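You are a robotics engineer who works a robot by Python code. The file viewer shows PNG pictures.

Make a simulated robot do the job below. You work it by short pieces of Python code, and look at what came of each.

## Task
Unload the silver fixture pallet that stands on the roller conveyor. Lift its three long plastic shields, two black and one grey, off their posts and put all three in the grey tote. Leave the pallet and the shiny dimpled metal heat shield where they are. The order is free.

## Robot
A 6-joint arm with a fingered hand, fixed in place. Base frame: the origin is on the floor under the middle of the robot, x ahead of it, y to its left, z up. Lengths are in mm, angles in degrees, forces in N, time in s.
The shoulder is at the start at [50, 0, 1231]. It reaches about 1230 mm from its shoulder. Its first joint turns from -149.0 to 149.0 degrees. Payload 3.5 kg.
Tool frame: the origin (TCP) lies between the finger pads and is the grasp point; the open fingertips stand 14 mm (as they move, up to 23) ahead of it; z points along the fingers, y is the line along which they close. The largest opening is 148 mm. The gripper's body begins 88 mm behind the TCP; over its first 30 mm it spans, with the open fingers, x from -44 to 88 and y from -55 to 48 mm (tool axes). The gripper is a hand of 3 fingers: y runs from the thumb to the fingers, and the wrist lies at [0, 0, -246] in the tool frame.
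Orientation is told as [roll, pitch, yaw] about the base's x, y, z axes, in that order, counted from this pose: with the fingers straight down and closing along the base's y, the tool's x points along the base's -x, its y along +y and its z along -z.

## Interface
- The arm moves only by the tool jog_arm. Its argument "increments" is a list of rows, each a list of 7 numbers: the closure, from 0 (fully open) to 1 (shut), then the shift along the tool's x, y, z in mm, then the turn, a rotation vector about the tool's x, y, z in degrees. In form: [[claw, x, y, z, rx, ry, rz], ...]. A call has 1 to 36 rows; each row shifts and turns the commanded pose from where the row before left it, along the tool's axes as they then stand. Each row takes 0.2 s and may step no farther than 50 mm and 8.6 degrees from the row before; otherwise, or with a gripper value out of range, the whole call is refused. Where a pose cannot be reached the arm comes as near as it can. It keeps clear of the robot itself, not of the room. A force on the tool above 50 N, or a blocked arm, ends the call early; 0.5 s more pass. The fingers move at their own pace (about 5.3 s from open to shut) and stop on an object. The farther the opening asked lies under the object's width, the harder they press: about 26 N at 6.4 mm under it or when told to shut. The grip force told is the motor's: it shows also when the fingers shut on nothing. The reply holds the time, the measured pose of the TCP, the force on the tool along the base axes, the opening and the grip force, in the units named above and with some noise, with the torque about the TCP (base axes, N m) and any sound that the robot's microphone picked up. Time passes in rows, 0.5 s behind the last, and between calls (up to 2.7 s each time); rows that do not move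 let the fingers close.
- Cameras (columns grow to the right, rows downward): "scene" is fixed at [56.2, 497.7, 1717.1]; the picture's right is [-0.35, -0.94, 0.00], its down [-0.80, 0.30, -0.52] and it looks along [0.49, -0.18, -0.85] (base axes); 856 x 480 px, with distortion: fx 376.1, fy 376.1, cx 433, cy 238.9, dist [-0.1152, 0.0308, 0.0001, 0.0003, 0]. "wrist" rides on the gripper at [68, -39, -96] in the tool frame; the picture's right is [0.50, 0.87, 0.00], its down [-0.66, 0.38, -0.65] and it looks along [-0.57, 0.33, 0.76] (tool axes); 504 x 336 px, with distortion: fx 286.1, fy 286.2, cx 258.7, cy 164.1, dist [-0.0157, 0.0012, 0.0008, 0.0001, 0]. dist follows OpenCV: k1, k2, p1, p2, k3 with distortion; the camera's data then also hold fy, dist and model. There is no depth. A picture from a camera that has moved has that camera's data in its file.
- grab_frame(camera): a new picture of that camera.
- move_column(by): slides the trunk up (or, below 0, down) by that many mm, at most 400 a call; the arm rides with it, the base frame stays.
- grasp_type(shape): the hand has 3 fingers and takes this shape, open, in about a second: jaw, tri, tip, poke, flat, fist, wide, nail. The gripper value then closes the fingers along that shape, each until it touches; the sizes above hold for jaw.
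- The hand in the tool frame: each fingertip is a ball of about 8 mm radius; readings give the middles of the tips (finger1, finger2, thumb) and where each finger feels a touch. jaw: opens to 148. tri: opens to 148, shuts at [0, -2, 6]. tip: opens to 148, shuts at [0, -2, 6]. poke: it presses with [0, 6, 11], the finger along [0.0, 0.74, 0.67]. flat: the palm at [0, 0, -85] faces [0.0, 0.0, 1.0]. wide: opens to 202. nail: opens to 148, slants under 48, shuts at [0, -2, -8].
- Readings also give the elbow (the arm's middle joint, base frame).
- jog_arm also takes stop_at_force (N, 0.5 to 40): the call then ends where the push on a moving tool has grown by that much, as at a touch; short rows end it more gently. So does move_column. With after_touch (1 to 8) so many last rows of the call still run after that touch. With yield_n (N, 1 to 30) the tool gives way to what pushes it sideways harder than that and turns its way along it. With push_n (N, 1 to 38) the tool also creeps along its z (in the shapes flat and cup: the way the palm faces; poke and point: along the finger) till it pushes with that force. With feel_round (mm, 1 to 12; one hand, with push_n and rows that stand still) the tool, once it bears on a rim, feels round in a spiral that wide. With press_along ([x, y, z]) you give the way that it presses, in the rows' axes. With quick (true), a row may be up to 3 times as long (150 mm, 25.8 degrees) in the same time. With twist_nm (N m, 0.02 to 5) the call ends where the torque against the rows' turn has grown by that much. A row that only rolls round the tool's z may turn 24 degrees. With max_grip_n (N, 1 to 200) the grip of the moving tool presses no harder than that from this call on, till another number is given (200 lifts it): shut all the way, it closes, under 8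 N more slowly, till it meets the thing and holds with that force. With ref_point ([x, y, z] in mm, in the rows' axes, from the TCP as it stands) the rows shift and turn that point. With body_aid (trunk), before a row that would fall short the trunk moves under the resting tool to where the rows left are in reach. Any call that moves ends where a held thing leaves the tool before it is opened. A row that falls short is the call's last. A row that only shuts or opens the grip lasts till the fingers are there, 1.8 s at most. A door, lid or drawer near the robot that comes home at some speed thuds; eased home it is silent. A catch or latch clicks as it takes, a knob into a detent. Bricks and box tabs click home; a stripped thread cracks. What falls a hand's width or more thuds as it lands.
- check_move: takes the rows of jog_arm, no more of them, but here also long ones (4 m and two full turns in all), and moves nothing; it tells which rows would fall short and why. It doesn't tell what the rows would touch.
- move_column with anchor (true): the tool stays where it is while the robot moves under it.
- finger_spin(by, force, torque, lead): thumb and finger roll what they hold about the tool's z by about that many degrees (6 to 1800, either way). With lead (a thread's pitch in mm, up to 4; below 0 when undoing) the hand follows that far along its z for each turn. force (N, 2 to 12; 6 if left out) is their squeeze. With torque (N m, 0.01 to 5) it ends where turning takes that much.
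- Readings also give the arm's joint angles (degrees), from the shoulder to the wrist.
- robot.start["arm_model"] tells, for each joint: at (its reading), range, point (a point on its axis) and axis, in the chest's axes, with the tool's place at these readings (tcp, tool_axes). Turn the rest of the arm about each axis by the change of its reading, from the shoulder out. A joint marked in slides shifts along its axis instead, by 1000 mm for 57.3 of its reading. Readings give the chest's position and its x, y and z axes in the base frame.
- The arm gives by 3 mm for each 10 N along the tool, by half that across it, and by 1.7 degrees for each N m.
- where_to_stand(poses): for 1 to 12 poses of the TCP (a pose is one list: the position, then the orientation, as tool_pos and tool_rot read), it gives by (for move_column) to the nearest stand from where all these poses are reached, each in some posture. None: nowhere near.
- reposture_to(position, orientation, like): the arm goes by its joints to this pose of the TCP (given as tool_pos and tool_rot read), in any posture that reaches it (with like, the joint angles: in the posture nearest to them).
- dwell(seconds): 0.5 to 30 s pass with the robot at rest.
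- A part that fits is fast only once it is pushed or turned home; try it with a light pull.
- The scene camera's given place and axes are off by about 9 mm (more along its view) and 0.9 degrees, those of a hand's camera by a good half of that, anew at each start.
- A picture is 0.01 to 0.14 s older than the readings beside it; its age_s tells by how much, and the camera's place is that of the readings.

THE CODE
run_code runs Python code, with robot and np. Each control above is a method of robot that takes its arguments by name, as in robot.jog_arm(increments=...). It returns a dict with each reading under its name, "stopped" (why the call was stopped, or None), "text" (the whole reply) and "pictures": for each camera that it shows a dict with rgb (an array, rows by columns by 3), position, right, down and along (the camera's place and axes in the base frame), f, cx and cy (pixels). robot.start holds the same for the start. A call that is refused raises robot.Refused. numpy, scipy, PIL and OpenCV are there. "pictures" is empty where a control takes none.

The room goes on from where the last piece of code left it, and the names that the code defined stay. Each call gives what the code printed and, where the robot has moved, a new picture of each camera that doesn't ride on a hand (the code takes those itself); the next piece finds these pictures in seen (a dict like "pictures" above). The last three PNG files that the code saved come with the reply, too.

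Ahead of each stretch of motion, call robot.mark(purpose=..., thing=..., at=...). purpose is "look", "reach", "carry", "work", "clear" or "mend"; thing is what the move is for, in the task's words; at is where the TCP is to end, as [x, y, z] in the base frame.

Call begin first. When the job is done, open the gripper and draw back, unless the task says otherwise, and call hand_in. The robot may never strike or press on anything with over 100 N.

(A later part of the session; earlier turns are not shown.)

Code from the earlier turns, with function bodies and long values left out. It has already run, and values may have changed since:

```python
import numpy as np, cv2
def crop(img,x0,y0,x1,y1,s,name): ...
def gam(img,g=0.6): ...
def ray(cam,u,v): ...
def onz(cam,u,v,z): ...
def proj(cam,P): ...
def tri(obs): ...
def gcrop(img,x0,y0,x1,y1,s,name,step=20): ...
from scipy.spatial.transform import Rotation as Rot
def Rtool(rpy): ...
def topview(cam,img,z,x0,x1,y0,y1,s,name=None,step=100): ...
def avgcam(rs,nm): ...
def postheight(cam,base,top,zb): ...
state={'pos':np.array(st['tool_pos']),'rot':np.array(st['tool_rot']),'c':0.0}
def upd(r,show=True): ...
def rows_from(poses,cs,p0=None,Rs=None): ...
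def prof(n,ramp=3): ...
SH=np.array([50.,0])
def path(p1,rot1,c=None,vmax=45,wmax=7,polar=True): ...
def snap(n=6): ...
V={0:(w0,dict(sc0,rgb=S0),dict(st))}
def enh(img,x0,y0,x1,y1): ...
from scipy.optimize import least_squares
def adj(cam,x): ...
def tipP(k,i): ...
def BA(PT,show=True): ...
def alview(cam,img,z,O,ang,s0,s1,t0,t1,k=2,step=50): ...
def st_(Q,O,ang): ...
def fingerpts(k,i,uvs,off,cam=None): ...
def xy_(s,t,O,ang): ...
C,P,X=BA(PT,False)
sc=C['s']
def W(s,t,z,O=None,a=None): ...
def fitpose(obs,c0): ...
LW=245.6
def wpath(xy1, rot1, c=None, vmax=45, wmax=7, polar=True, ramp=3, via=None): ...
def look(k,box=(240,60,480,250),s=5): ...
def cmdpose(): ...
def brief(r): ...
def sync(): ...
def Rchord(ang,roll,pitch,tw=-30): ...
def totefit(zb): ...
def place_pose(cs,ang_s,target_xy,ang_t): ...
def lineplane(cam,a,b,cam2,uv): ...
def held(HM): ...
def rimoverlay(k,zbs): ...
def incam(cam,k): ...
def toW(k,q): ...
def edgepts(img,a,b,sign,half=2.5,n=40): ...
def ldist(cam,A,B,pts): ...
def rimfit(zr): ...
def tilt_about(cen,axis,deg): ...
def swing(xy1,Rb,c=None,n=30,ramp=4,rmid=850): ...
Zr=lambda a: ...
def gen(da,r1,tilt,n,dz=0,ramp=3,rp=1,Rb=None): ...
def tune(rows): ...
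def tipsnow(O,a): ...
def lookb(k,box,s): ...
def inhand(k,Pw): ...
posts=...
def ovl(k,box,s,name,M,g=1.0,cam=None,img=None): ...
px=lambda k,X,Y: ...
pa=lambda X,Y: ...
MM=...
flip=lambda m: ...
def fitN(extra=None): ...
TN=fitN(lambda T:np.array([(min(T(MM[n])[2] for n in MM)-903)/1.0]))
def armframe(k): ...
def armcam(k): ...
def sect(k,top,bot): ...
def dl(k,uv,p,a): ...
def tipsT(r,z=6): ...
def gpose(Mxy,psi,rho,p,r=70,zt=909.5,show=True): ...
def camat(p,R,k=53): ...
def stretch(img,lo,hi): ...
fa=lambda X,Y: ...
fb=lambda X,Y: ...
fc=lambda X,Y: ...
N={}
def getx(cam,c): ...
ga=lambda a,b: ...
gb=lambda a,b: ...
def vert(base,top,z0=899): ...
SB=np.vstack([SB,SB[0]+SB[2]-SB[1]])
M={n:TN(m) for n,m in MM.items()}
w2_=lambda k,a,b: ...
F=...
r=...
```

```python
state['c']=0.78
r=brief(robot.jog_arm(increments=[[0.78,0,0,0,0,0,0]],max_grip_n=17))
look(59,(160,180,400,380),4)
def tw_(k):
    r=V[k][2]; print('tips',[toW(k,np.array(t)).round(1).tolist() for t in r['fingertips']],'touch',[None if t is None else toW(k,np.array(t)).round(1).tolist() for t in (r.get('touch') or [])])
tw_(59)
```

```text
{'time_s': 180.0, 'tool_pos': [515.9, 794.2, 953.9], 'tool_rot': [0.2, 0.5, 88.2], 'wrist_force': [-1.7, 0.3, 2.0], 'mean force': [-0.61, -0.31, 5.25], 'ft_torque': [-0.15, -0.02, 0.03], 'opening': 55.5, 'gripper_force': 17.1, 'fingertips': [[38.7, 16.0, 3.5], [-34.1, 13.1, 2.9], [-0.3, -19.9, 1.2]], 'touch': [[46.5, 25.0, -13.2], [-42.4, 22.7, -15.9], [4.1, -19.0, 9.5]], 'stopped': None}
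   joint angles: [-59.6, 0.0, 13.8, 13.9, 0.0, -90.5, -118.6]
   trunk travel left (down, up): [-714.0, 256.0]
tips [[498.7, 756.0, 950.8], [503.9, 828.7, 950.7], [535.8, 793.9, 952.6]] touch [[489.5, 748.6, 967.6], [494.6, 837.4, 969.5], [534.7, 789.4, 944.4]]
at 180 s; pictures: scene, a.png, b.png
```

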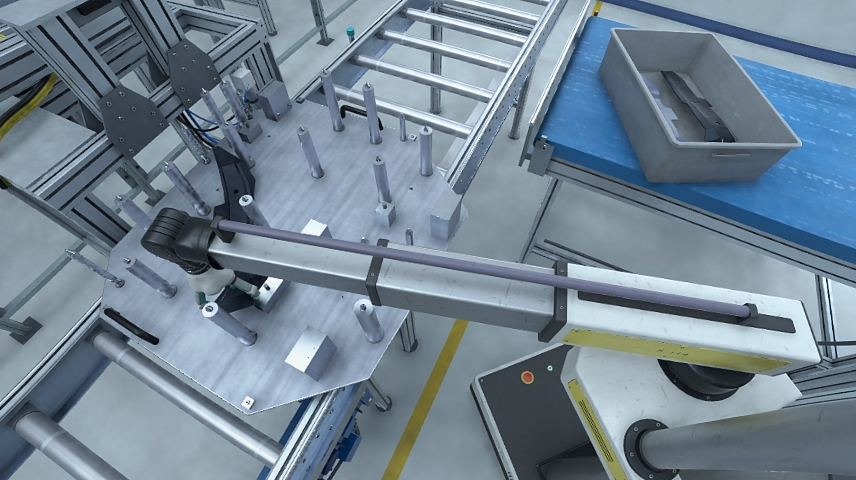

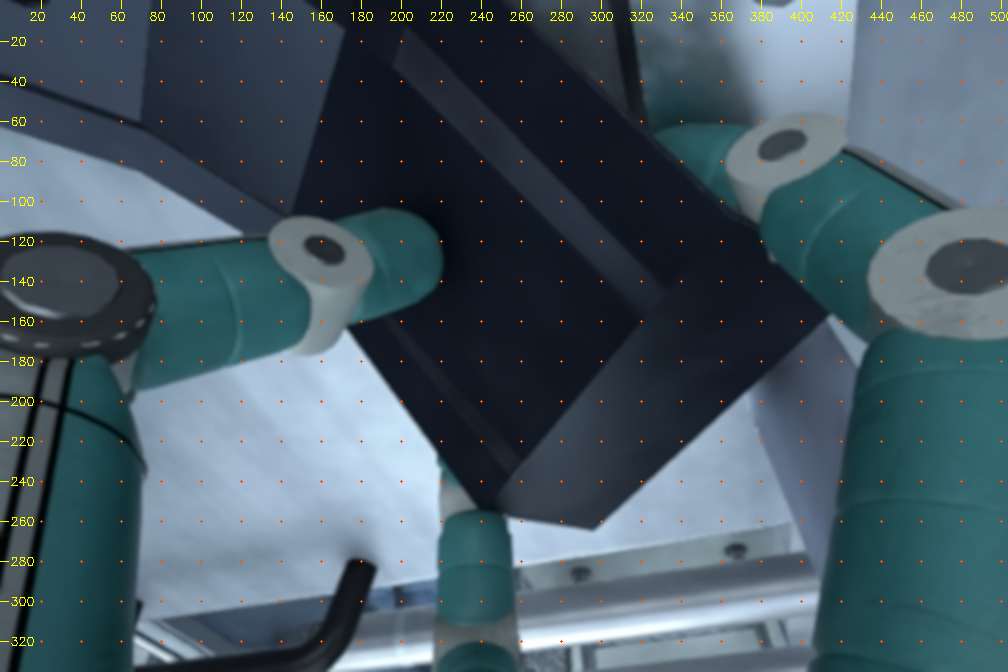

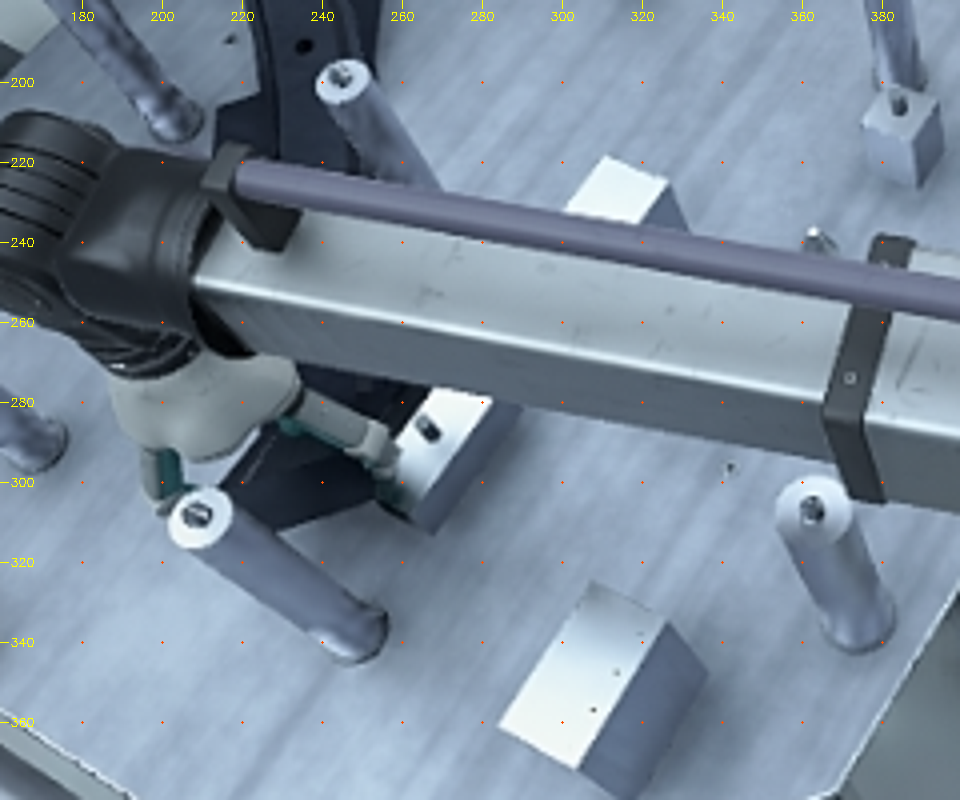

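```python
robot.mark(purpose='mend',thing='narrow black plastic shield',at=[282.,638.,1055.])
r=brief(robot.move_column(by=50))
t=r.get('touch')
if t and t[0] and t[1] and max(t[0][2],t[1][2])<-7 and r['gripper_force']>12:
    r=brief(robot.move_column(by=112))
look(60,(120,100,400,380),4); tw_(60)
```

```text
{'time_s': 181.1, 'tool_pos': [518.0, 795.5, 978.7], 'tool_rot': [0.3, 0.1, 88.1], 'wrist_force': [-0.2, -0.1, -0.8], 'mean force': None, 'ft_torque': [-0.05, -0.01, -0.01], 'opening': 54.3, 'gripper_force': 17.3, 'fingertips': [[38.0, 14.8, 3.7], [-33.9, 11.6, 2.7], [-0.3, -19.9, 1.2]], 'touch': [[44.4, 24.0, -13.8], [-43.5, 20.9, -16.9], None], 'stopped': 'the held thing left the tool; the commanded pose is now the measured one'}
   joint angles: [-59.5, 0.0, 13.8, 13.9, 0.1, -90.3, -118.6]
   trunk travel left (down, up): [-742.0, 228.0]
   stopped: the held thing left the tool; the commanded pose is now the measured one
{'time_s': 183.1, 'tool_pos': [516.3, 794.5, 1091.9], 'tool_rot': [0.2, 0.0, 88.1], 'wrist_force': [0.5, 0.3, -0.9], 'mean force': None, 'ft_torque': [-0.05, -0.04, 0.04], 'opening': 45.9, 'gripper_force': 0.1, 'fingertips': [[34.4, 15.1, 5.5], [-26.5, 13.6, 3.7], [0.2, -21.6, 3.8]], 'touch': [[42.3, 24.8, -19.7], [-41.5, 26.9, -44.8], None], 'stopped': None}
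   joint angles: [-59.5, 0.0, 13.7, 13.8, 0.1, -90.3, -118.6]
   trunk travel left (down, up): [-854.0, 116.0]
tips [[500.0, 760.6, 1086.5], [503.6, 821.4, 1088.2], [537.9, 793.6, 1088.0]] touch [[490.2, 753.0, 1111.7], [490.9, 836.9, 1136.8], None]
at 183 s; pictures: scene, a.png, b.png
```

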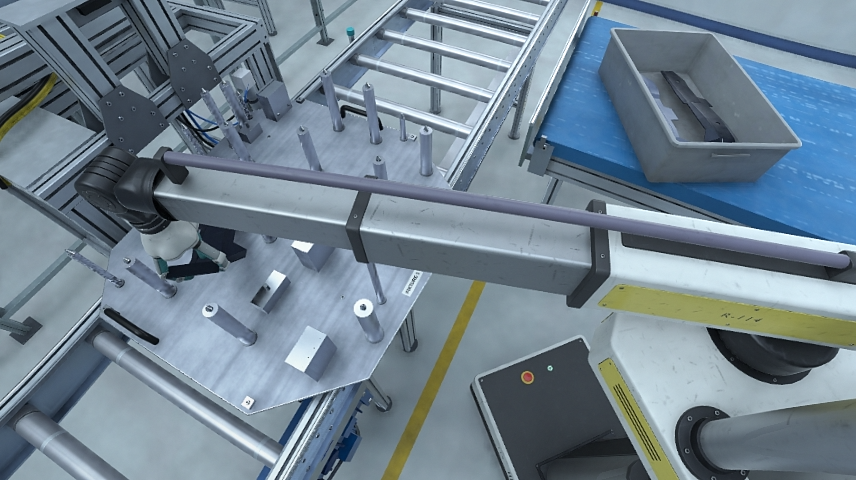

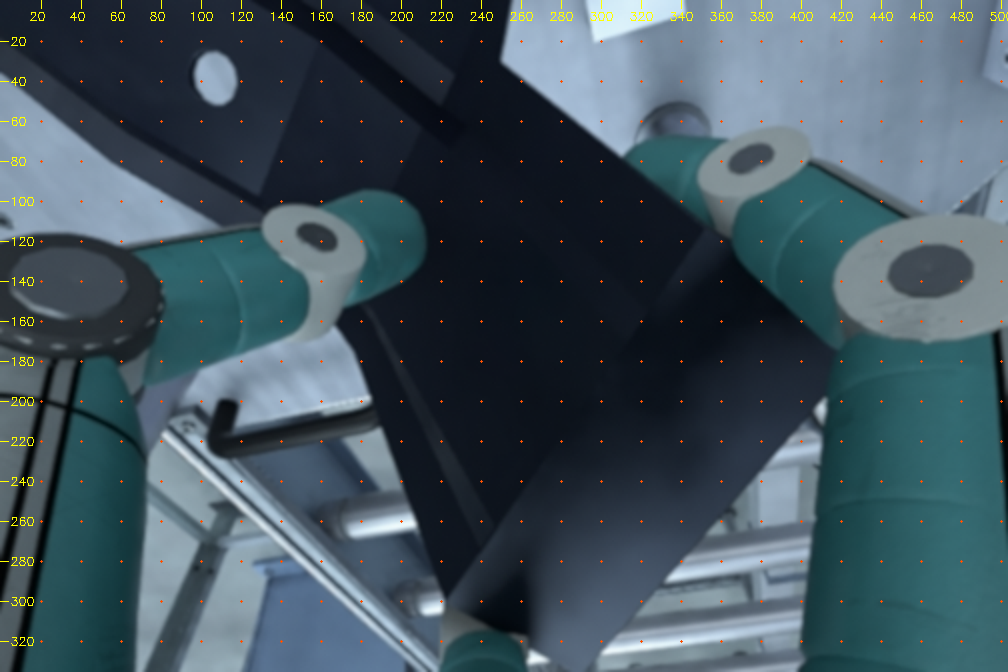

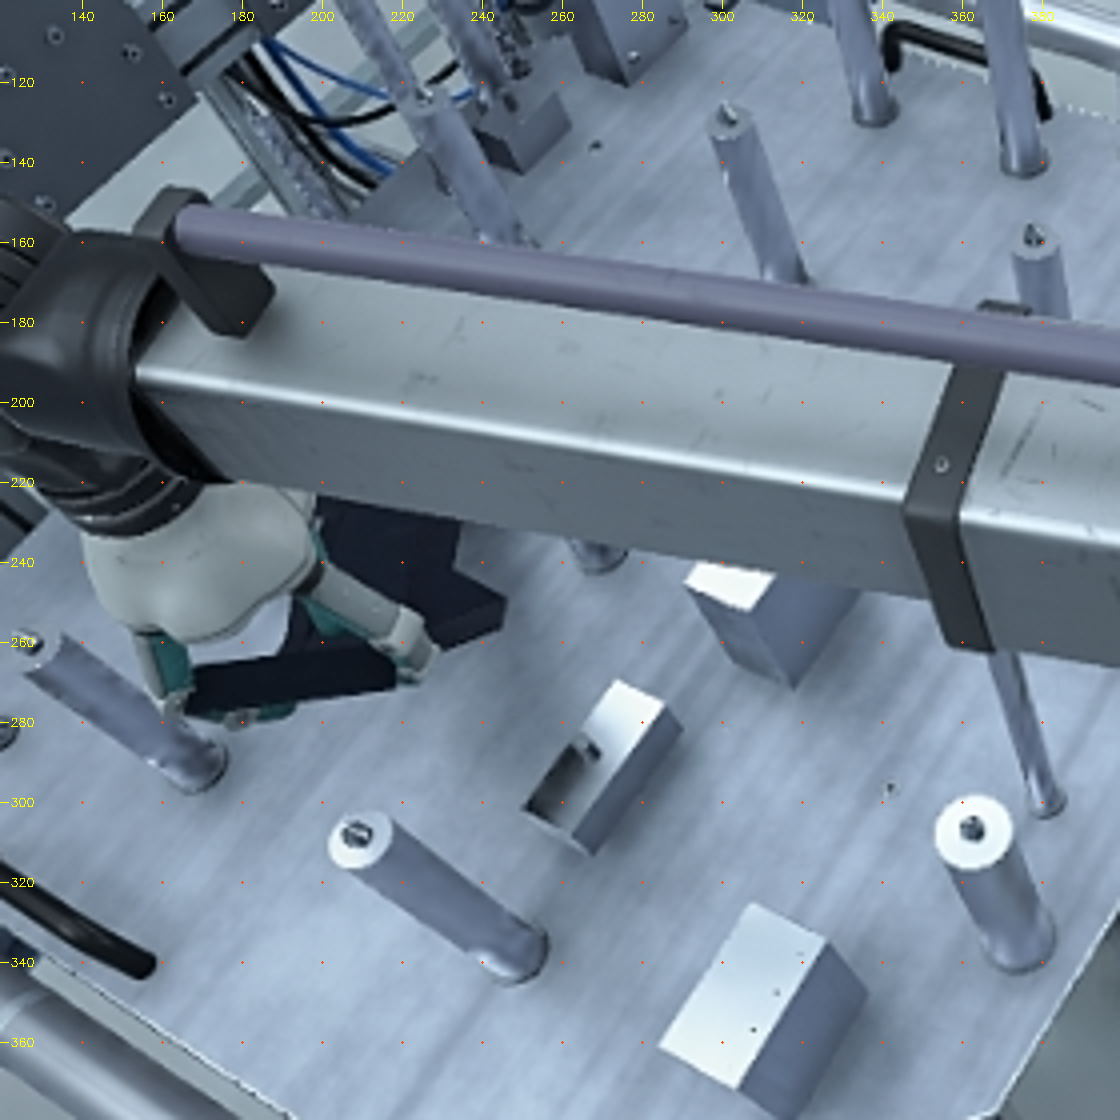

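```python
state['c']=0.87
r=brief(robot.jog_arm(increments=[[0.87,0,0,0,0,0,0]],max_grip_n=14))
look(61,(120,100,400,380),4); tw_(61)
```

```text
{'time_s': 184.5, 'tool_pos': [516.1, 794.3, 1092.1], 'tool_rot': [0.2, 0.1, 88.0], 'wrist_force': [-0.9, 0.5, 0.6], 'mean force': [-0.14, -0.22, -0.79], 'ft_torque': [-0.08, 0.0, -0.04], 'opening': 41.3, 'gripper_force': 14.5, 'fingertips': [[34.3, 11.6, 4.1], [-22.9, 8.3, 1.6], [0.4, -12.3, 1.6]], 'touch': [[43.6, 22.2, -20.4], [-42.0, 23.9, -44.5], [-0.7, -6.1, 4.5]], 'stopped': None}
   joint angles: [-59.5, 0.0, 13.7, 13.9, 0.1, -90.3, -118.5]
   trunk travel left (down, up): [-854.0, 116.0]
tips [[503.3, 760.4, 1088.1], [508.6, 817.5, 1090.5], [528.4, 793.5, 1090.5]] touch [[492.5, 751.5, 1112.7], [493.8, 837.2, 1136.6], [522.2, 794.8, 1087.6]]
at 185 s; pictures: scene, a.png, b.png
```

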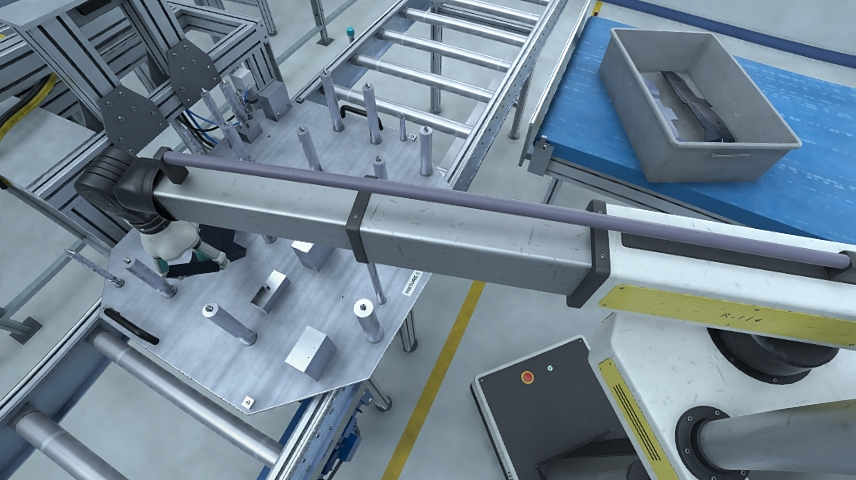

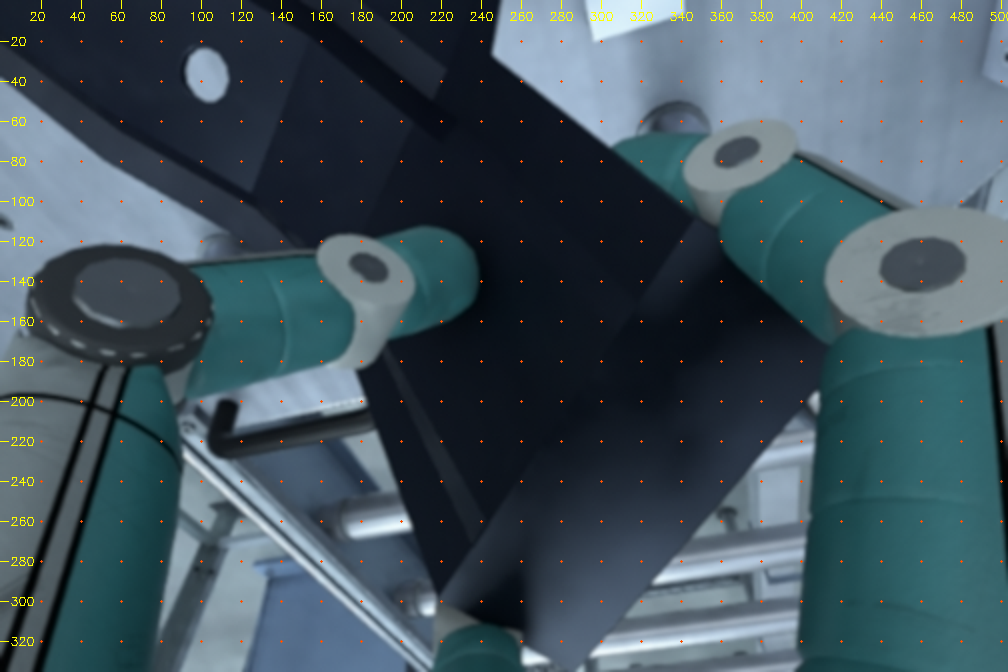

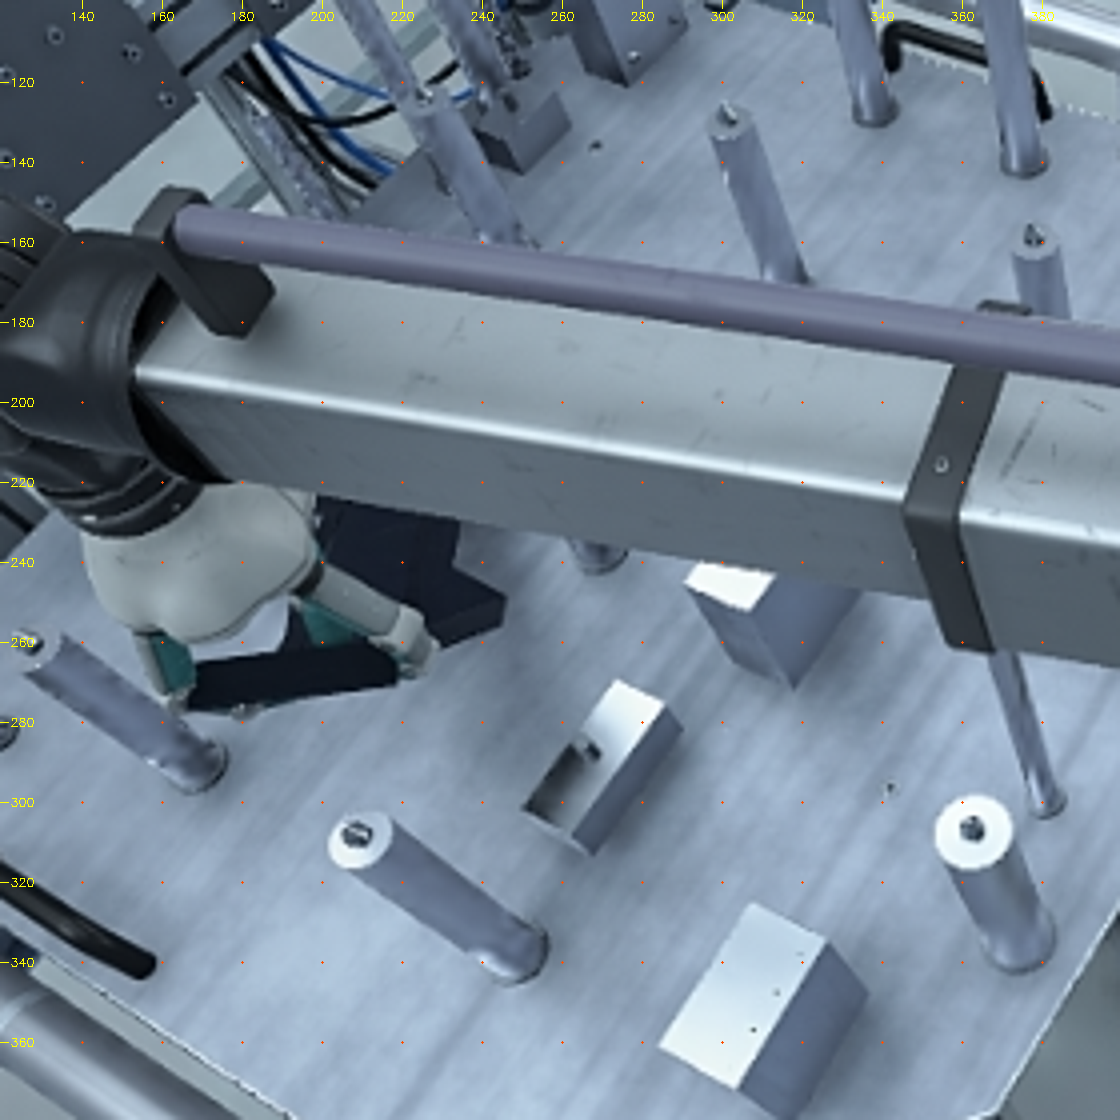

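```python
NM={'endR':(460.4,836.8,955.9),'cornerR':(491.7,837.2,960.1),'bend2R':(555.8,826,911.5),'bend1R':(598,824,905),'rroot':(720,819,908),'rtab':(728.3,846.6,921.2),'rfar':(809.1,837.7,919.7),'rfroot':(822.8,811.8,907.2),'rk':(872,810,915),'bendR':(936.1,813.1,934.7),'tipR':(976.5,810.5,980),'tipL':(969.9,790.3,987.6),'bendLc':(935.4,741,938.9),'lwide':(868,718.8,915.9),'lkink':(820,731,907),'lstep':(730,738,904),'tLrf':(643,742,906),'tLf':(595,710,913),'tLn':(559,711,917),'tLrn':(552,748,913),'cornerL':(490.9,749.1,958.4),'endL':(460,750.1,954.8),'nh':(617,787,910),'fh':(845.2,776.5,916.3)}
NM={k:np.array(v,float) for k,v in NM.items()}; OUT=list(NM)[:-2]
def fitNM(obs,x0,floor=True,extra=None):
    c0=(NM['cornerL']+NM['cornerR'])/2
    T=lambda x,m:(np.array(m)-c0)@Rot.from_rotvec(np.radians(x[3:6])).as_matrix().T+x[:3]
    def f(x):
        r=[(proj(c,T(x,NM[n]))[0]-np.array(uv))/sg for n,c,uv,sg in obs]
        if floor: r.append([(T(x,np.array(list(NM.values())))[:,2].min()-902)/1.5])
        if extra: r.append(extra(lambda m:T(x,m)))
        return np.concatenate(r)
    s=least_squares(f,np.array(x0,float),loss='soft_l1'); print(s.x.round(1),s.fun.round(1)); print('yaw,pitch,roll',Rot.from_rotvec(np.radians(s.x[3:])).as_euler('ZYX',degrees=True).round(1))
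    return {k:T(s.x,v) for k,v in NM.items()}
sb_=lambda a,b:(120+a/4-.5,100+b/4-.5); wb_=lambda a,b:(a/2-.5,b/2-.5)
o=[('nh',C[61],wb_(207,75),2),('tLrn',C[61],wb_(492,55),5),('cornerR',C[61],wb_(436,598),3),('cornerL',C[61],wb_(700,220),4),('tLf',sc,sb_(504,597),1),('tLn',sc,sb_(504,627),1),('tLrf',sc,sb_(455,567),1),('endL',sc,sb_(400,682),1)]
N61=fitNM(o,[497,795,1122,15,23,0])
for k,v in N61.items(): print(k,v.round())
ovl(61,(0,0,504,336),2,'a.png',N61,0.45,C[61],V[61][0]['rgb']); ovl(61,(140,130,340,330),5,'b.png',N61,0.6)
```

```text
[ 505.9  794.8 1119.1   15.    25.1    0.7] [ 0.5 -0.2 -2.   0.1 -0.4 -0.3  1.  -0.7  0.7  0.1 -0.5 -0.2 -0.9  1.1
 -1.7 -0.3  0.3]
yaw,pitch,roll [ 4.3 24.7 16.2]
endR [ 478.  836. 1140.]
cornerR [ 509.  837. 1131.]
bend2R [ 546.  843. 1059.]
bend1R [ 581.  845. 1035.]
rroot [693. 848. 985.]
rtab [ 707.  872. 1000.]
rfar [779. 869. 963.]
rfroot [785. 848. 940.]
rk [833. 848. 926.]
bendR [899. 850. 917.]
tipR [955. 839. 939.]
tipL [951. 817. 943.]
bendLc [897. 779. 902.]
lwide [826. 759. 905.]
lkink [779. 770. 920.]
lstep [696. 771. 957.]
tLrf [619. 769. 996.]
tLf [ 577.  733. 1014.]
tLn [ 546.  730. 1033.]
tLrn [ 539.  767. 1042.]
cornerL [ 503.  752. 1107.]
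endL [ 474.  752. 1117.]
nh [ 599.  809. 1022.]
fh [808. 813. 929.]
at 185 s; pictures: a.png, b.png
```

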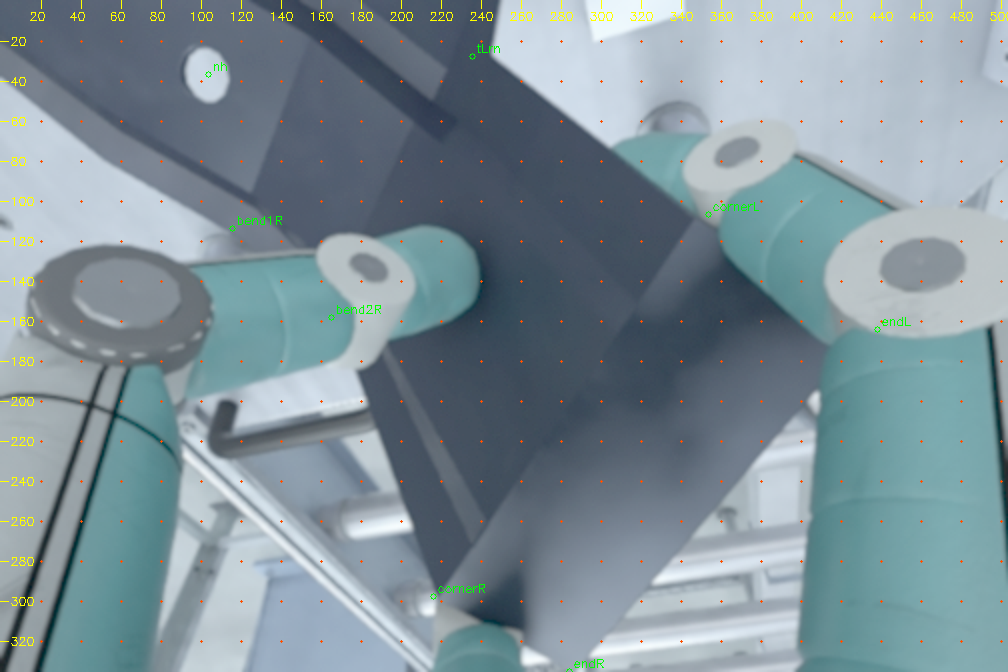

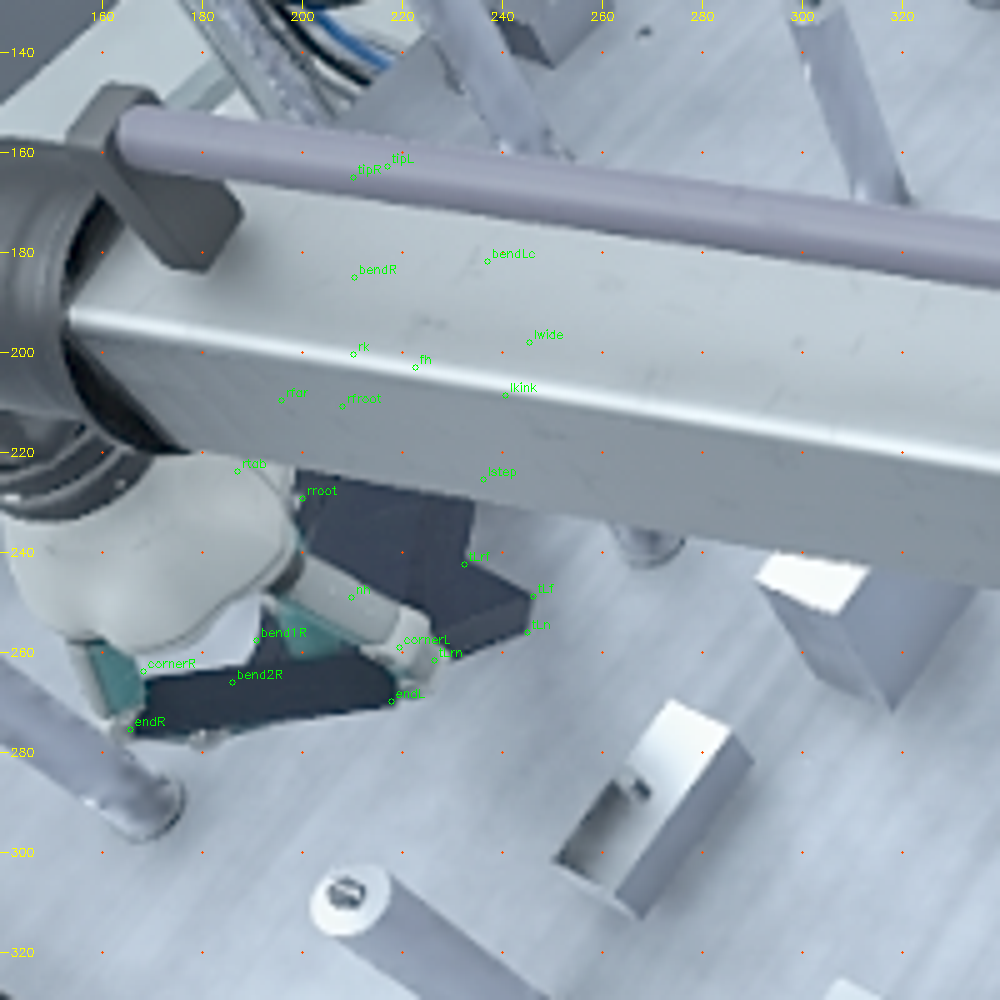

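```python
sync(); P0=state['pos'].copy(); Rr0=Rtool(state['rot']); wz=(P0-LW*Rr0[:,2])[2]
NH={k:inhand(61,v) for k,v in N61.items()}
tch=np.array(V[61][2]['touch'][:2]); hingeT=tch.mean(0); chordT=(tch[1]-tch[0])/np.linalg.norm(tch[1]-tch[0])
def dens(Q,n=12):
    A=np.array([Q[k] for k in OUT]); B=np.roll(A,-1,0); return np.concatenate([A+(B-A)*t for t in np.arange(n)/n])
def clr(Q):
    D=dens(Q); o={}
    for n in('w1','m1','m2','t7'):
        p=np.array(posts[n]); m=D[:,2]<p[2]-10; o[n]=round(np.linalg.norm(D[m,:2]-p[:2],axis=1).min()-17)
    return o
H0=P0+Rr0@hingeT; tail=P0+Rr0@((NH['bendR']+NH['bendLc'])/2); ax=(tail-H0)/np.linalg.norm(tail-H0); print(H0,tail,np.degrees(np.arctan2(ax[1],ax[0])))
def hpose(hxy,dyaw,droll):
    R=Rot.from_euler('z',dyaw,degrees=True).as_matrix()@Rot.from_rotvec(np.radians(droll)*ax).as_matrix()@Rr0
    p=np.r_[hxy,0]-R@hingeT; p[2]=wz+LW*R[2,2]; return p,R
PIN=np.array([514.8,722.9])
def rel(Q):
    a=Q['fh']-Q['nh']; th=np.degrees(np.arctan2(a[1],a[0])); e=a[:2]/np.linalg.norm(a[:2]); n=np.array([-e[1],e[0]]); d=PIN-Q['nh'][:2]
    return round(th,1),round(d@e/np.linalg.norm(a[:2])*228),round(-d@n,1)
from scipy.interpolate import PchipInterpolator as PC
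e20=np.array([np.cos(np.radians(20)),np.sin(np.radians(20))]); n20=np.array([-e20[1],e20[0]])
Hf=PIN-284*e20+3*n20
K=np.array([[H0[0],H0[1],0,0],[478,762,3,-5],[447,728,8.5,-11],[400,697,13,-15],[345,671,16,-16],[*(PIN-232*e20+6*n20),17,-16],[*Hf,17.2,-16]])
u=np.r_[0,np.cumsum(np.linalg.norm(np.diff(K[:,:2],axis=0),axis=1))]; sp=PC(u,K); print(u)
for t in np.linspace(0,u[-1],16):
    k=sp(t); p,R=hpose(k[:2],k[2],k[3]); Q={n:p+R@v for n,v in NH.items()}; w=p-LW*R[:,2]
    tp=p+np.array(V[61][2]['fingertips'])@R.T
    print(round(t),k.round(),clr(Q),rel(Q),'low',round(min(q[2] for q in Q.values())),'tips-w1',np.linalg.norm(tp[:,:2]-[425,793],axis=1).min().round(),tp[:,2].min().round(),'az',round(np.degrees(np.arctan2(w[1],w[0]-50)),1),round(np.linalg.norm(w[:2]-SH)),'dz edges',round(Q['rfroot'][2]-Q['lkink'][2]))
```

```text
[ 493.42  793.62 1125.96] [898.45 814.26 910.55] 2.917992580464128
[  0.    35.17  81.18 137.49 198.32 253.11 305.2 ]
0 [493. 794.   0.   0.] {'w1': 86, 'm1': 42, 'm2': 13, 't7': 276} (np.float64(1.1), -94, np.float64(84.2)) low 904 tips-w1 85.0 1089.0 az 59.5 922 dz edges 19
20 [485. 775.   2.  -3.] {'w1': 88, 'm1': 26, 'm2': 23, 't7': 258} (np.float64(2.9), -86, np.float64(63.8)) low 905 tips-w1 75.0 1091.0 az 59.8 910 dz edges 16
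41 [475. 758.   4.  -6.] {'w1': 69, 'm1': 14, 'm2': 27, 't7': 242} (np.float64(5.1), -75, np.float64(46.2)) low 908 tips-w1 65.0 1091.0 az 60.2 898 dz edges 12
61 [462. 742.   6.  -9.] {'w1': 52, 'm1': 6, 'm2': 24, 't7': 226} (np.float64(7.9), -61, np.float64(31.6)) low 910 tips-w1 57.0 1091.0 az 61.0 886 dz edges 9
81 [447. 728.   9. -11.] {'w1': 38, 'm1': 1, 'm2': 17, 't7': 209} (np.float64(10.5), -43, np.float64(20.7)) low 913 tips-w1 56.0 1092.0 az 61.9 872 dz edges 6
102 [431. 716.  10. -13.] {'w1': 28, 'm1': -2, 'm2': 14, 't7': 193} (np.float64(12.5), -24, np.float64(12.9)) low 915 tips-w1 60.0 1092.0 az 62.8 858 dz edges 3
122 [413. 705.  12. -14.] {'w1': 27, 'm1': -3, 'm2': 8, 't7': 175} (np.float64(14.2), -3, np.float64(7.7)) low 915 tips-w1 69.0 1093.0 az 63.9 844 dz edges 2
142 [396. 695.  13. -15.] {'w1': 34, 'm1': -3, 'm2': 4, 't7': 158} (np.float64(15.6), 18, np.float64(4.6)) low 915 tips-w1 82.0 1093.0 az 64.9 828 dz edges 1
163 [377. 686.  14. -16.] {'w1': 37, 'm1': -3, 'm2': 14, 't7': 141} (np.float64(16.8), 40, np.float64(3.4)) low 915 tips-w1 97.0 1094.0 az 66.0 813 dz edges 0
183 [359. 677.  15. -16.] {'w1': 38, 'm1': -4, 'm2': 33, 't7': 123} (np.float64(17.8), 62, np.float64(3.4)) low 915 tips-w1 113.0 1094.0 az 67.1 798 dz edges 0
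203 [340. 669.  16. -16.] {'w1': 39, 'm1': -7, 'm2': 53, 't7': 105} (np.float64(18.5), 84, np.float64(3.2)) low 915 tips-w1 128.0 1094.0 az 68.1 784 dz edges 0
224 [322. 661.  17. -16.] {'w1': 39, 'm1': -2, 'm2': 74, 't7': 88} (np.float64(18.9), 106, np.float64(3.0)) low 915 tips-w1 143.0 1094.0 az 69.2 769 dz edges 0
244 [303. 653.  17. -16.] {'w1': 38, 'm1': 5, 'm2': 94, 't7': 72} (np.float64(19.3), 128, np.float64(2.7)) low 915 tips-w1 160.0 1094.0 az 70.4 755 dz edges 0
265 [284. 645.  17. -16.] {'w1': 22, 'm1': 12, 'm2': 115, 't7': 57} (np.float64(19.4), 150, np.float64(1.9)) low 915 tips-w1 177.0 1094.0 az 71.5 741 dz edges 0
285 [266. 637.  17. -16.] {'w1': 14, 'm1': 18, 'm2': 135, 't7': 45} (np.float64(19.5), 172, np.float64(1.0)) low 915 tips-w1 195.0 1094.0 az 72.7 728 dz edges 0
305 [247. 629.  17. -16.] {'w1': 15, 'm1': 25, 'm2': 155, 't7': 38} (np.float64(19.5), 194, np.float64(-0.2)) low 915 tips-w1 213.0 1094.0 az 74.0 715 dz edges 0
at 185 s; pictures: scene
```

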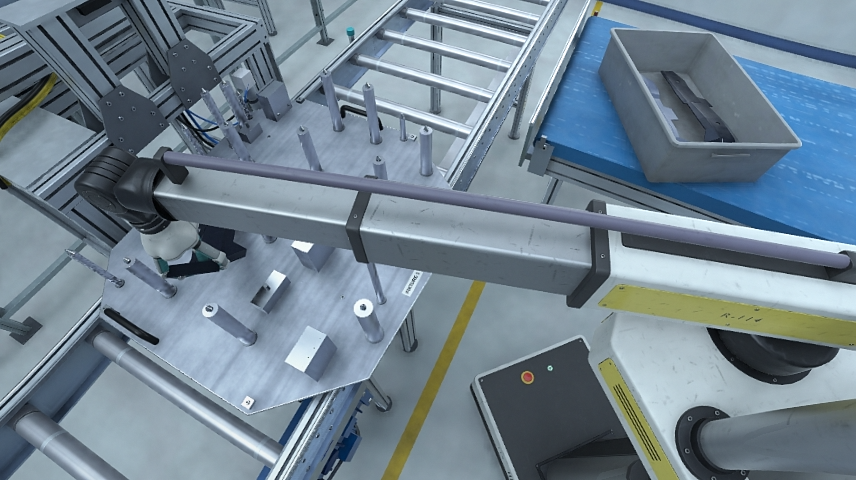

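```python
Hf=PIN-284*e20+5*n20
K=np.array([[H0[0],H0[1],0,0],[476,764,2.5,-5],[444,734,7.5,-11],[396,706,12,-15],[341,680,16,-16],[*(PIN-232*e20+9*n20),17.5,-16],[*Hf,17.5,-16]])
u=np.r_[0,np.cumsum(np.linalg.norm(np.diff(K[:,:2],axis=0),axis=1))]; sp=PC(u,K); print(u)
for t in np.linspace(0,u[-1],16):
    k=sp(t); p,R=hpose(k[:2],k[2],k[3]); Q={n:p+R@v for n,v in NH.items()}; w=p-LW*R[:,2]
    tp=p+np.array(V[61][2]['fingertips'])@R.T
    print(round(t),k.round(),clr(Q),rel(Q),'tips-w1',np.linalg.norm(tp[:,:2]-[425,793],axis=1).min().round())
def seg(u0,u1,n,ramp):
    poses=[hpose(sp(t)[:2],*sp(t)[2:]) for t in u0+(u1-u0)*prof(n,ramp)]; state['plan']=poses
    return rows_from(poses,[state['c']]*n)
rows=seg(0,u[-2],18,3); print(np.linalg.norm(np.array(rows)[:,1:4],axis=1).round(),np.linalg.norm(np.array(rows)[:,4:],axis=1).round(1))
print(robot.check_move(increments=rows)['text'][:200])
```

```text
[  0.    34.36  78.22 133.79 194.63 249.58 301.73]
0 [493. 794.   0.   0.] {'w1': 86, 'm1': 42, 'm2': 13, 't7': 276} (np.float64(1.1), -94, np.float64(84.2)) tips-w1 85.0
20 [484. 776.   1.  -3.] {'w1': 87, 'm1': 26, 'm2': 23, 't7': 257} (np.float64(2.6), -84, np.float64(64.6)) tips-w1 74.0
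40 [472. 760.   3.  -6.] {'w1': 67, 'm1': 14, 'm2': 28, 't7': 240} (np.float64(4.6), -72, np.float64(48.0)) tips-w1 62.0
60 [458. 745.   5.  -9.] {'w1': 49, 'm1': 7, 'm2': 24, 't7': 224} (np.float64(7.2), -57, np.float64(34.7)) tips-w1 53.0
80 [442. 733.   8. -11.] {'w1': 33, 'm1': 3, 'm2': 17, 't7': 208} (np.float64(9.7), -39, np.float64(25.2)) tips-w1 49.0
101 [425. 722.   9. -13.] {'w1': 21, 'm1': 1, 'm2': 13, 't7': 191} (np.float64(11.6), -19, np.float64(18.6)) tips-w1 53.0
121 [408. 712.  11. -14.] {'w1': 19, 'm1': 1, 'm2': 7, 't7': 174} (np.float64(13.3), 1, np.float64(14.5)) tips-w1 62.0
141 [390. 703.  13. -15.] {'w1': 25, 'm1': 2, 'm2': 2, 't7': 158} (np.float64(14.8), 22, np.float64(12.3)) tips-w1 76.0
161 [371. 694.  14. -16.] {'w1': 27, 'm1': 4, 'm2': 15, 't7': 142} (np.float64(16.3), 43, np.float64(12.3)) tips-w1 91.0
181 [353. 686.  15. -16.] {'w1': 28, 'm1': 4, 'm2': 35, 't7': 125} (np.float64(17.7), 65, np.float64(13.1)) tips-w1 108.0
201 [335. 677.  16. -16.] {'w1': 29, 'm1': 2, 'm2': 56, 't7': 109} (np.float64(18.6), 86, np.float64(12.7)) tips-w1 123.0
221 [318. 666.  17. -16.] {'w1': 32, 'm1': 6, 'm2': 76, 't7': 92} (np.float64(19.3), 107, np.float64(10.9)) tips-w1 140.0
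241 [301. 656.  17. -16.] {'w1': 34, 'm1': 12, 'm2': 96, 't7': 75} (np.float64(19.8), 129, np.float64(8.5)) tips-w1 158.0
261 [283. 647.  18. -16.] {'w1': 19, 'm1': 16, 'm2': 116, 't7': 59} (np.float64(19.8), 150, np.float64(6.1)) tips-w1 176.0
282 [265. 638.  18. -16.] {'w1': 11, 'm1': 22, 'm2': 136, 't7': 47} (np.float64(19.8), 172, np.float64(4.3)) tips-w1 194.0
302 [246. 630.  18. -16.] {'w1': 12, 'm1': 29, 'm2': 156, 't7': 41} (np.float64(19.8), 194, np.float64(3.3)) tips-w1 212.0
[ 4.  9. 13. 16. 17. 17. 16. 17. 17. 16. 16. 16. 16. 16. 17. 12.  8.  4.] [0.8 1.6 2.4 3.4 3.8 3.5 2.7 2.4 2.  1.6 1.5 1.3 1.  0.7 0.6 0.3 0.1 0. ]
every row is in reach
fingertips at the last pose, as now bent (base frame): [[321.0, 619.0, 1105.0], [302.0, 671.0, 1094.0], [329.0, 659.0, 1100.0]]
at 185 s; pictures: scene
```

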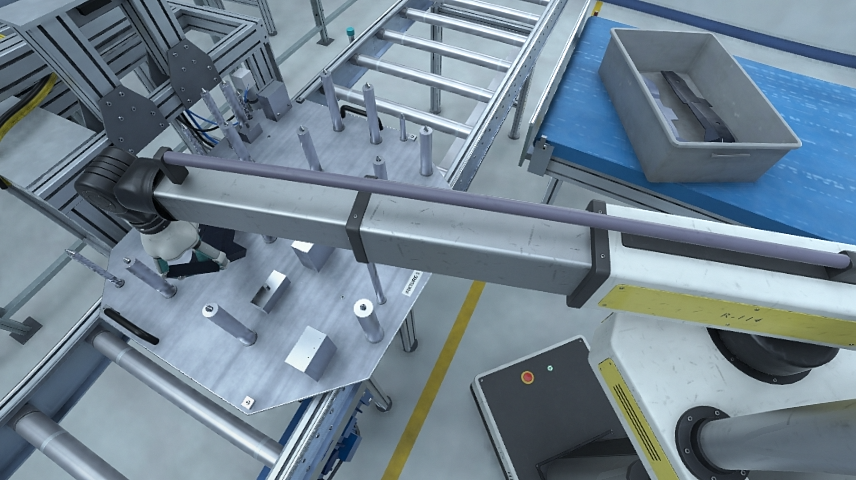

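```python
K=np.array([[H0[0],H0[1],0,0],[475,767,2,-5],[442,740,6,-11],[394,714,10,-15],[339,687,15.3,-16],[*(PIN-232*e20+10*n20),17.5,-16],[*Hf,17.5,-16]])
u=np.r_[0,np.cumsum(np.linalg.norm(np.diff(K[:,:2],axis=0),axis=1))]; sp=PC(u,K)
cl_=[]
for t in np.linspace(0,u[-1],40):
    k=sp(t); p,R=hpose(k[:2],k[2],k[3]); cl_.append(list(clr({n:p+R@v for n,v in NH.items()}).values()))
print(np.min(cl_,0)); assert np.min(cl_)>=3
rows=seg(0,u[-2],20,3); rows=tune(rows)
r=brief(robot.jog_arm(increments=rows)); print(state['plan'][-1][0])
look(62,(160,150,400,400),4); tw_(62)
M={n:toW(62,v) for n,v in NH.items()}
ovl(62,(180,160,400,400),5,'b.png',M,0.6)
```

```text
[11  0  8 41]
Traceback (most recent call last):
  File "code112", line 6, in <module>
    print(np.min(cl_,0)); assert np.min(cl_)>=3
                                 ^^^^^^^^^^^^^^
AssertionError
at 185 s; pictures: none, as the robot has not moved
```

```python
from scipy.optimize import minimize
K0=K.copy()
def clrf(Q):
    D=dens(Q,8); o=[]
    for n in('w1','m1','m2'):
        p=np.array(posts[n]); m=D[:,2]<p[2]-10; o.append(np.linalg.norm(D[m,:2]-p[:2],axis=1).min()-17)
    return o
def mk(x):
    K=K0.copy(); K[1:6,1]+=x[:5]; K[1:6,2]+=x[5:]/5
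    u=np.r_[0,np.cumsum(np.linalg.norm(np.diff(K[:,:2],axis=0),axis=1))]; return K,u,PC(u,K)
def ev(x):
    K,u,sp=mk(x); out=[]
    for t in np.linspace(0,u[-1],40):
        k=sp(t); p,R=hpose(k[:2],k[2],k[3]); out.append(clrf({n:p+R@v for n,v in NH.items()}))
    return np.array(out)
s=least_squares(lambda x:np.r_[np.maximum(0,np.array([11,10,6])-ev(x)).ravel(),0.25*x],np.zeros(10),diff_step=None,max_nfev=15)
K,u,sp=mk(s.x); print(K.round(1),ev(s.x).min(0)); print(ev(s.x)[::2].round().T)
```

```text
[[493.4 793.6   0.    0. ]
 [475.  765.3   1.9  -5. ]
 [442.  739.9   8.3 -11. ]
 [394.  720.4  10.  -15. ]
 [339.  692.4  15.7 -16. ]
 [293.4 652.7  17.4 -16. ]
 [246.2 630.5  17.5 -16. ]] [7.98 6.35 2.79]
[[ 86.  86.  77.  63.  46.  32.  19.  10.   9.  13.  15.  16.  16.  20.
   25.  30.  28.  18.  12.  12.]
 [ 42.  28.  18.  13.  13.  13.  10.   8.   7.   8.  10.  14.  15.  11.
   11.  12.  14.  16.  20.  25.]
 [ 13.  24.  29.  26.  14.   6.   6.   6.   4.   3.  12.  28.  45.  60.
   74.  88. 102. 117. 132. 148.]]
at 185 s; pictures: none, as the robot has not moved
```

```python
K,u,sp=mk(s.x*np.array([1,1,.45,.55,.3,1,.5,1,1,1])+np.array([0,0,0,0,0,0,0,2,0,0])); E_=ev(s.x*np.array([1,1,.45,.55,.3,1,.5,1,1,1])+np.array([0,0,0,0,0,0,0,2,0,0])); print(K.round(1),E_.min(0))
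assert E_.min()>0.5
rows=seg(0,u[-2],20,3); rows=tune(rows)
r=brief(robot.jog_arm(increments=rows)); print(state['plan'][-1][0])
look(62,(160,150,400,400),4); tw_(62)
M={n:toW(62,v) for n,v in NH.items()}
ovl(62,(180,160,400,400),5,'b.png',M,0.6)
```

```text
[[493.4 793.6   0.    0. ]
 [475.  765.3   1.9  -5. ]
 [442.  739.9   7.2 -11. ]
 [394.  716.9  10.4 -15. ]
 [339.  690.   15.7 -16. ]
 [293.4 652.9  17.4 -16. ]
 [246.2 630.5  17.5 -16. ]] [10.64  4.58  2.49]
..........#
.....######
...########
..#########
.#########.
#########..
########...
######.....
#####...... -0.5016039636150254 0.0
{'time_s': 189.2, 'tool_pos': [319.0, 656.8, 1100.8], 'tool_rot': [-0.1, 14.1, 112.8], 'wrist_force': [-0.1, -0.1, 0.0], 'mean force': None, 'ft_torque': [0.01, 0.03, -0.02], 'opening': 40.9, 'gripper_force': 13.9, 'fingertips': [[34.3, 11.6, 4.1], [-23.5, 7.2, 1.0], [0.1, -12.1, -0.2]], 'touch': [[43.8, 22.6, -19.0], [-41.4, 26.0, -44.2], [-1.3, -4.4, 3.9]], 'stopped': None}
   joint angles: [-71.0, 0.0, 8.9, 9.0, -9.5, -100.5, -132.7]
   trunk travel left (down, up): [-854.0, 116.0]
[ 317.44  655.19 1101.07]
tips [[321.6, 620.7, 1105.2], [303.6, 674.8, 1094.1], [330.2, 661.4, 1101.0]] touch [[312.8, 613.1, 1129.9], [275.2, 693.6, 1133.5], [322.9, 658.8, 1096.7]]
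at 189 s; pictures: scene, a.png, b.png
```

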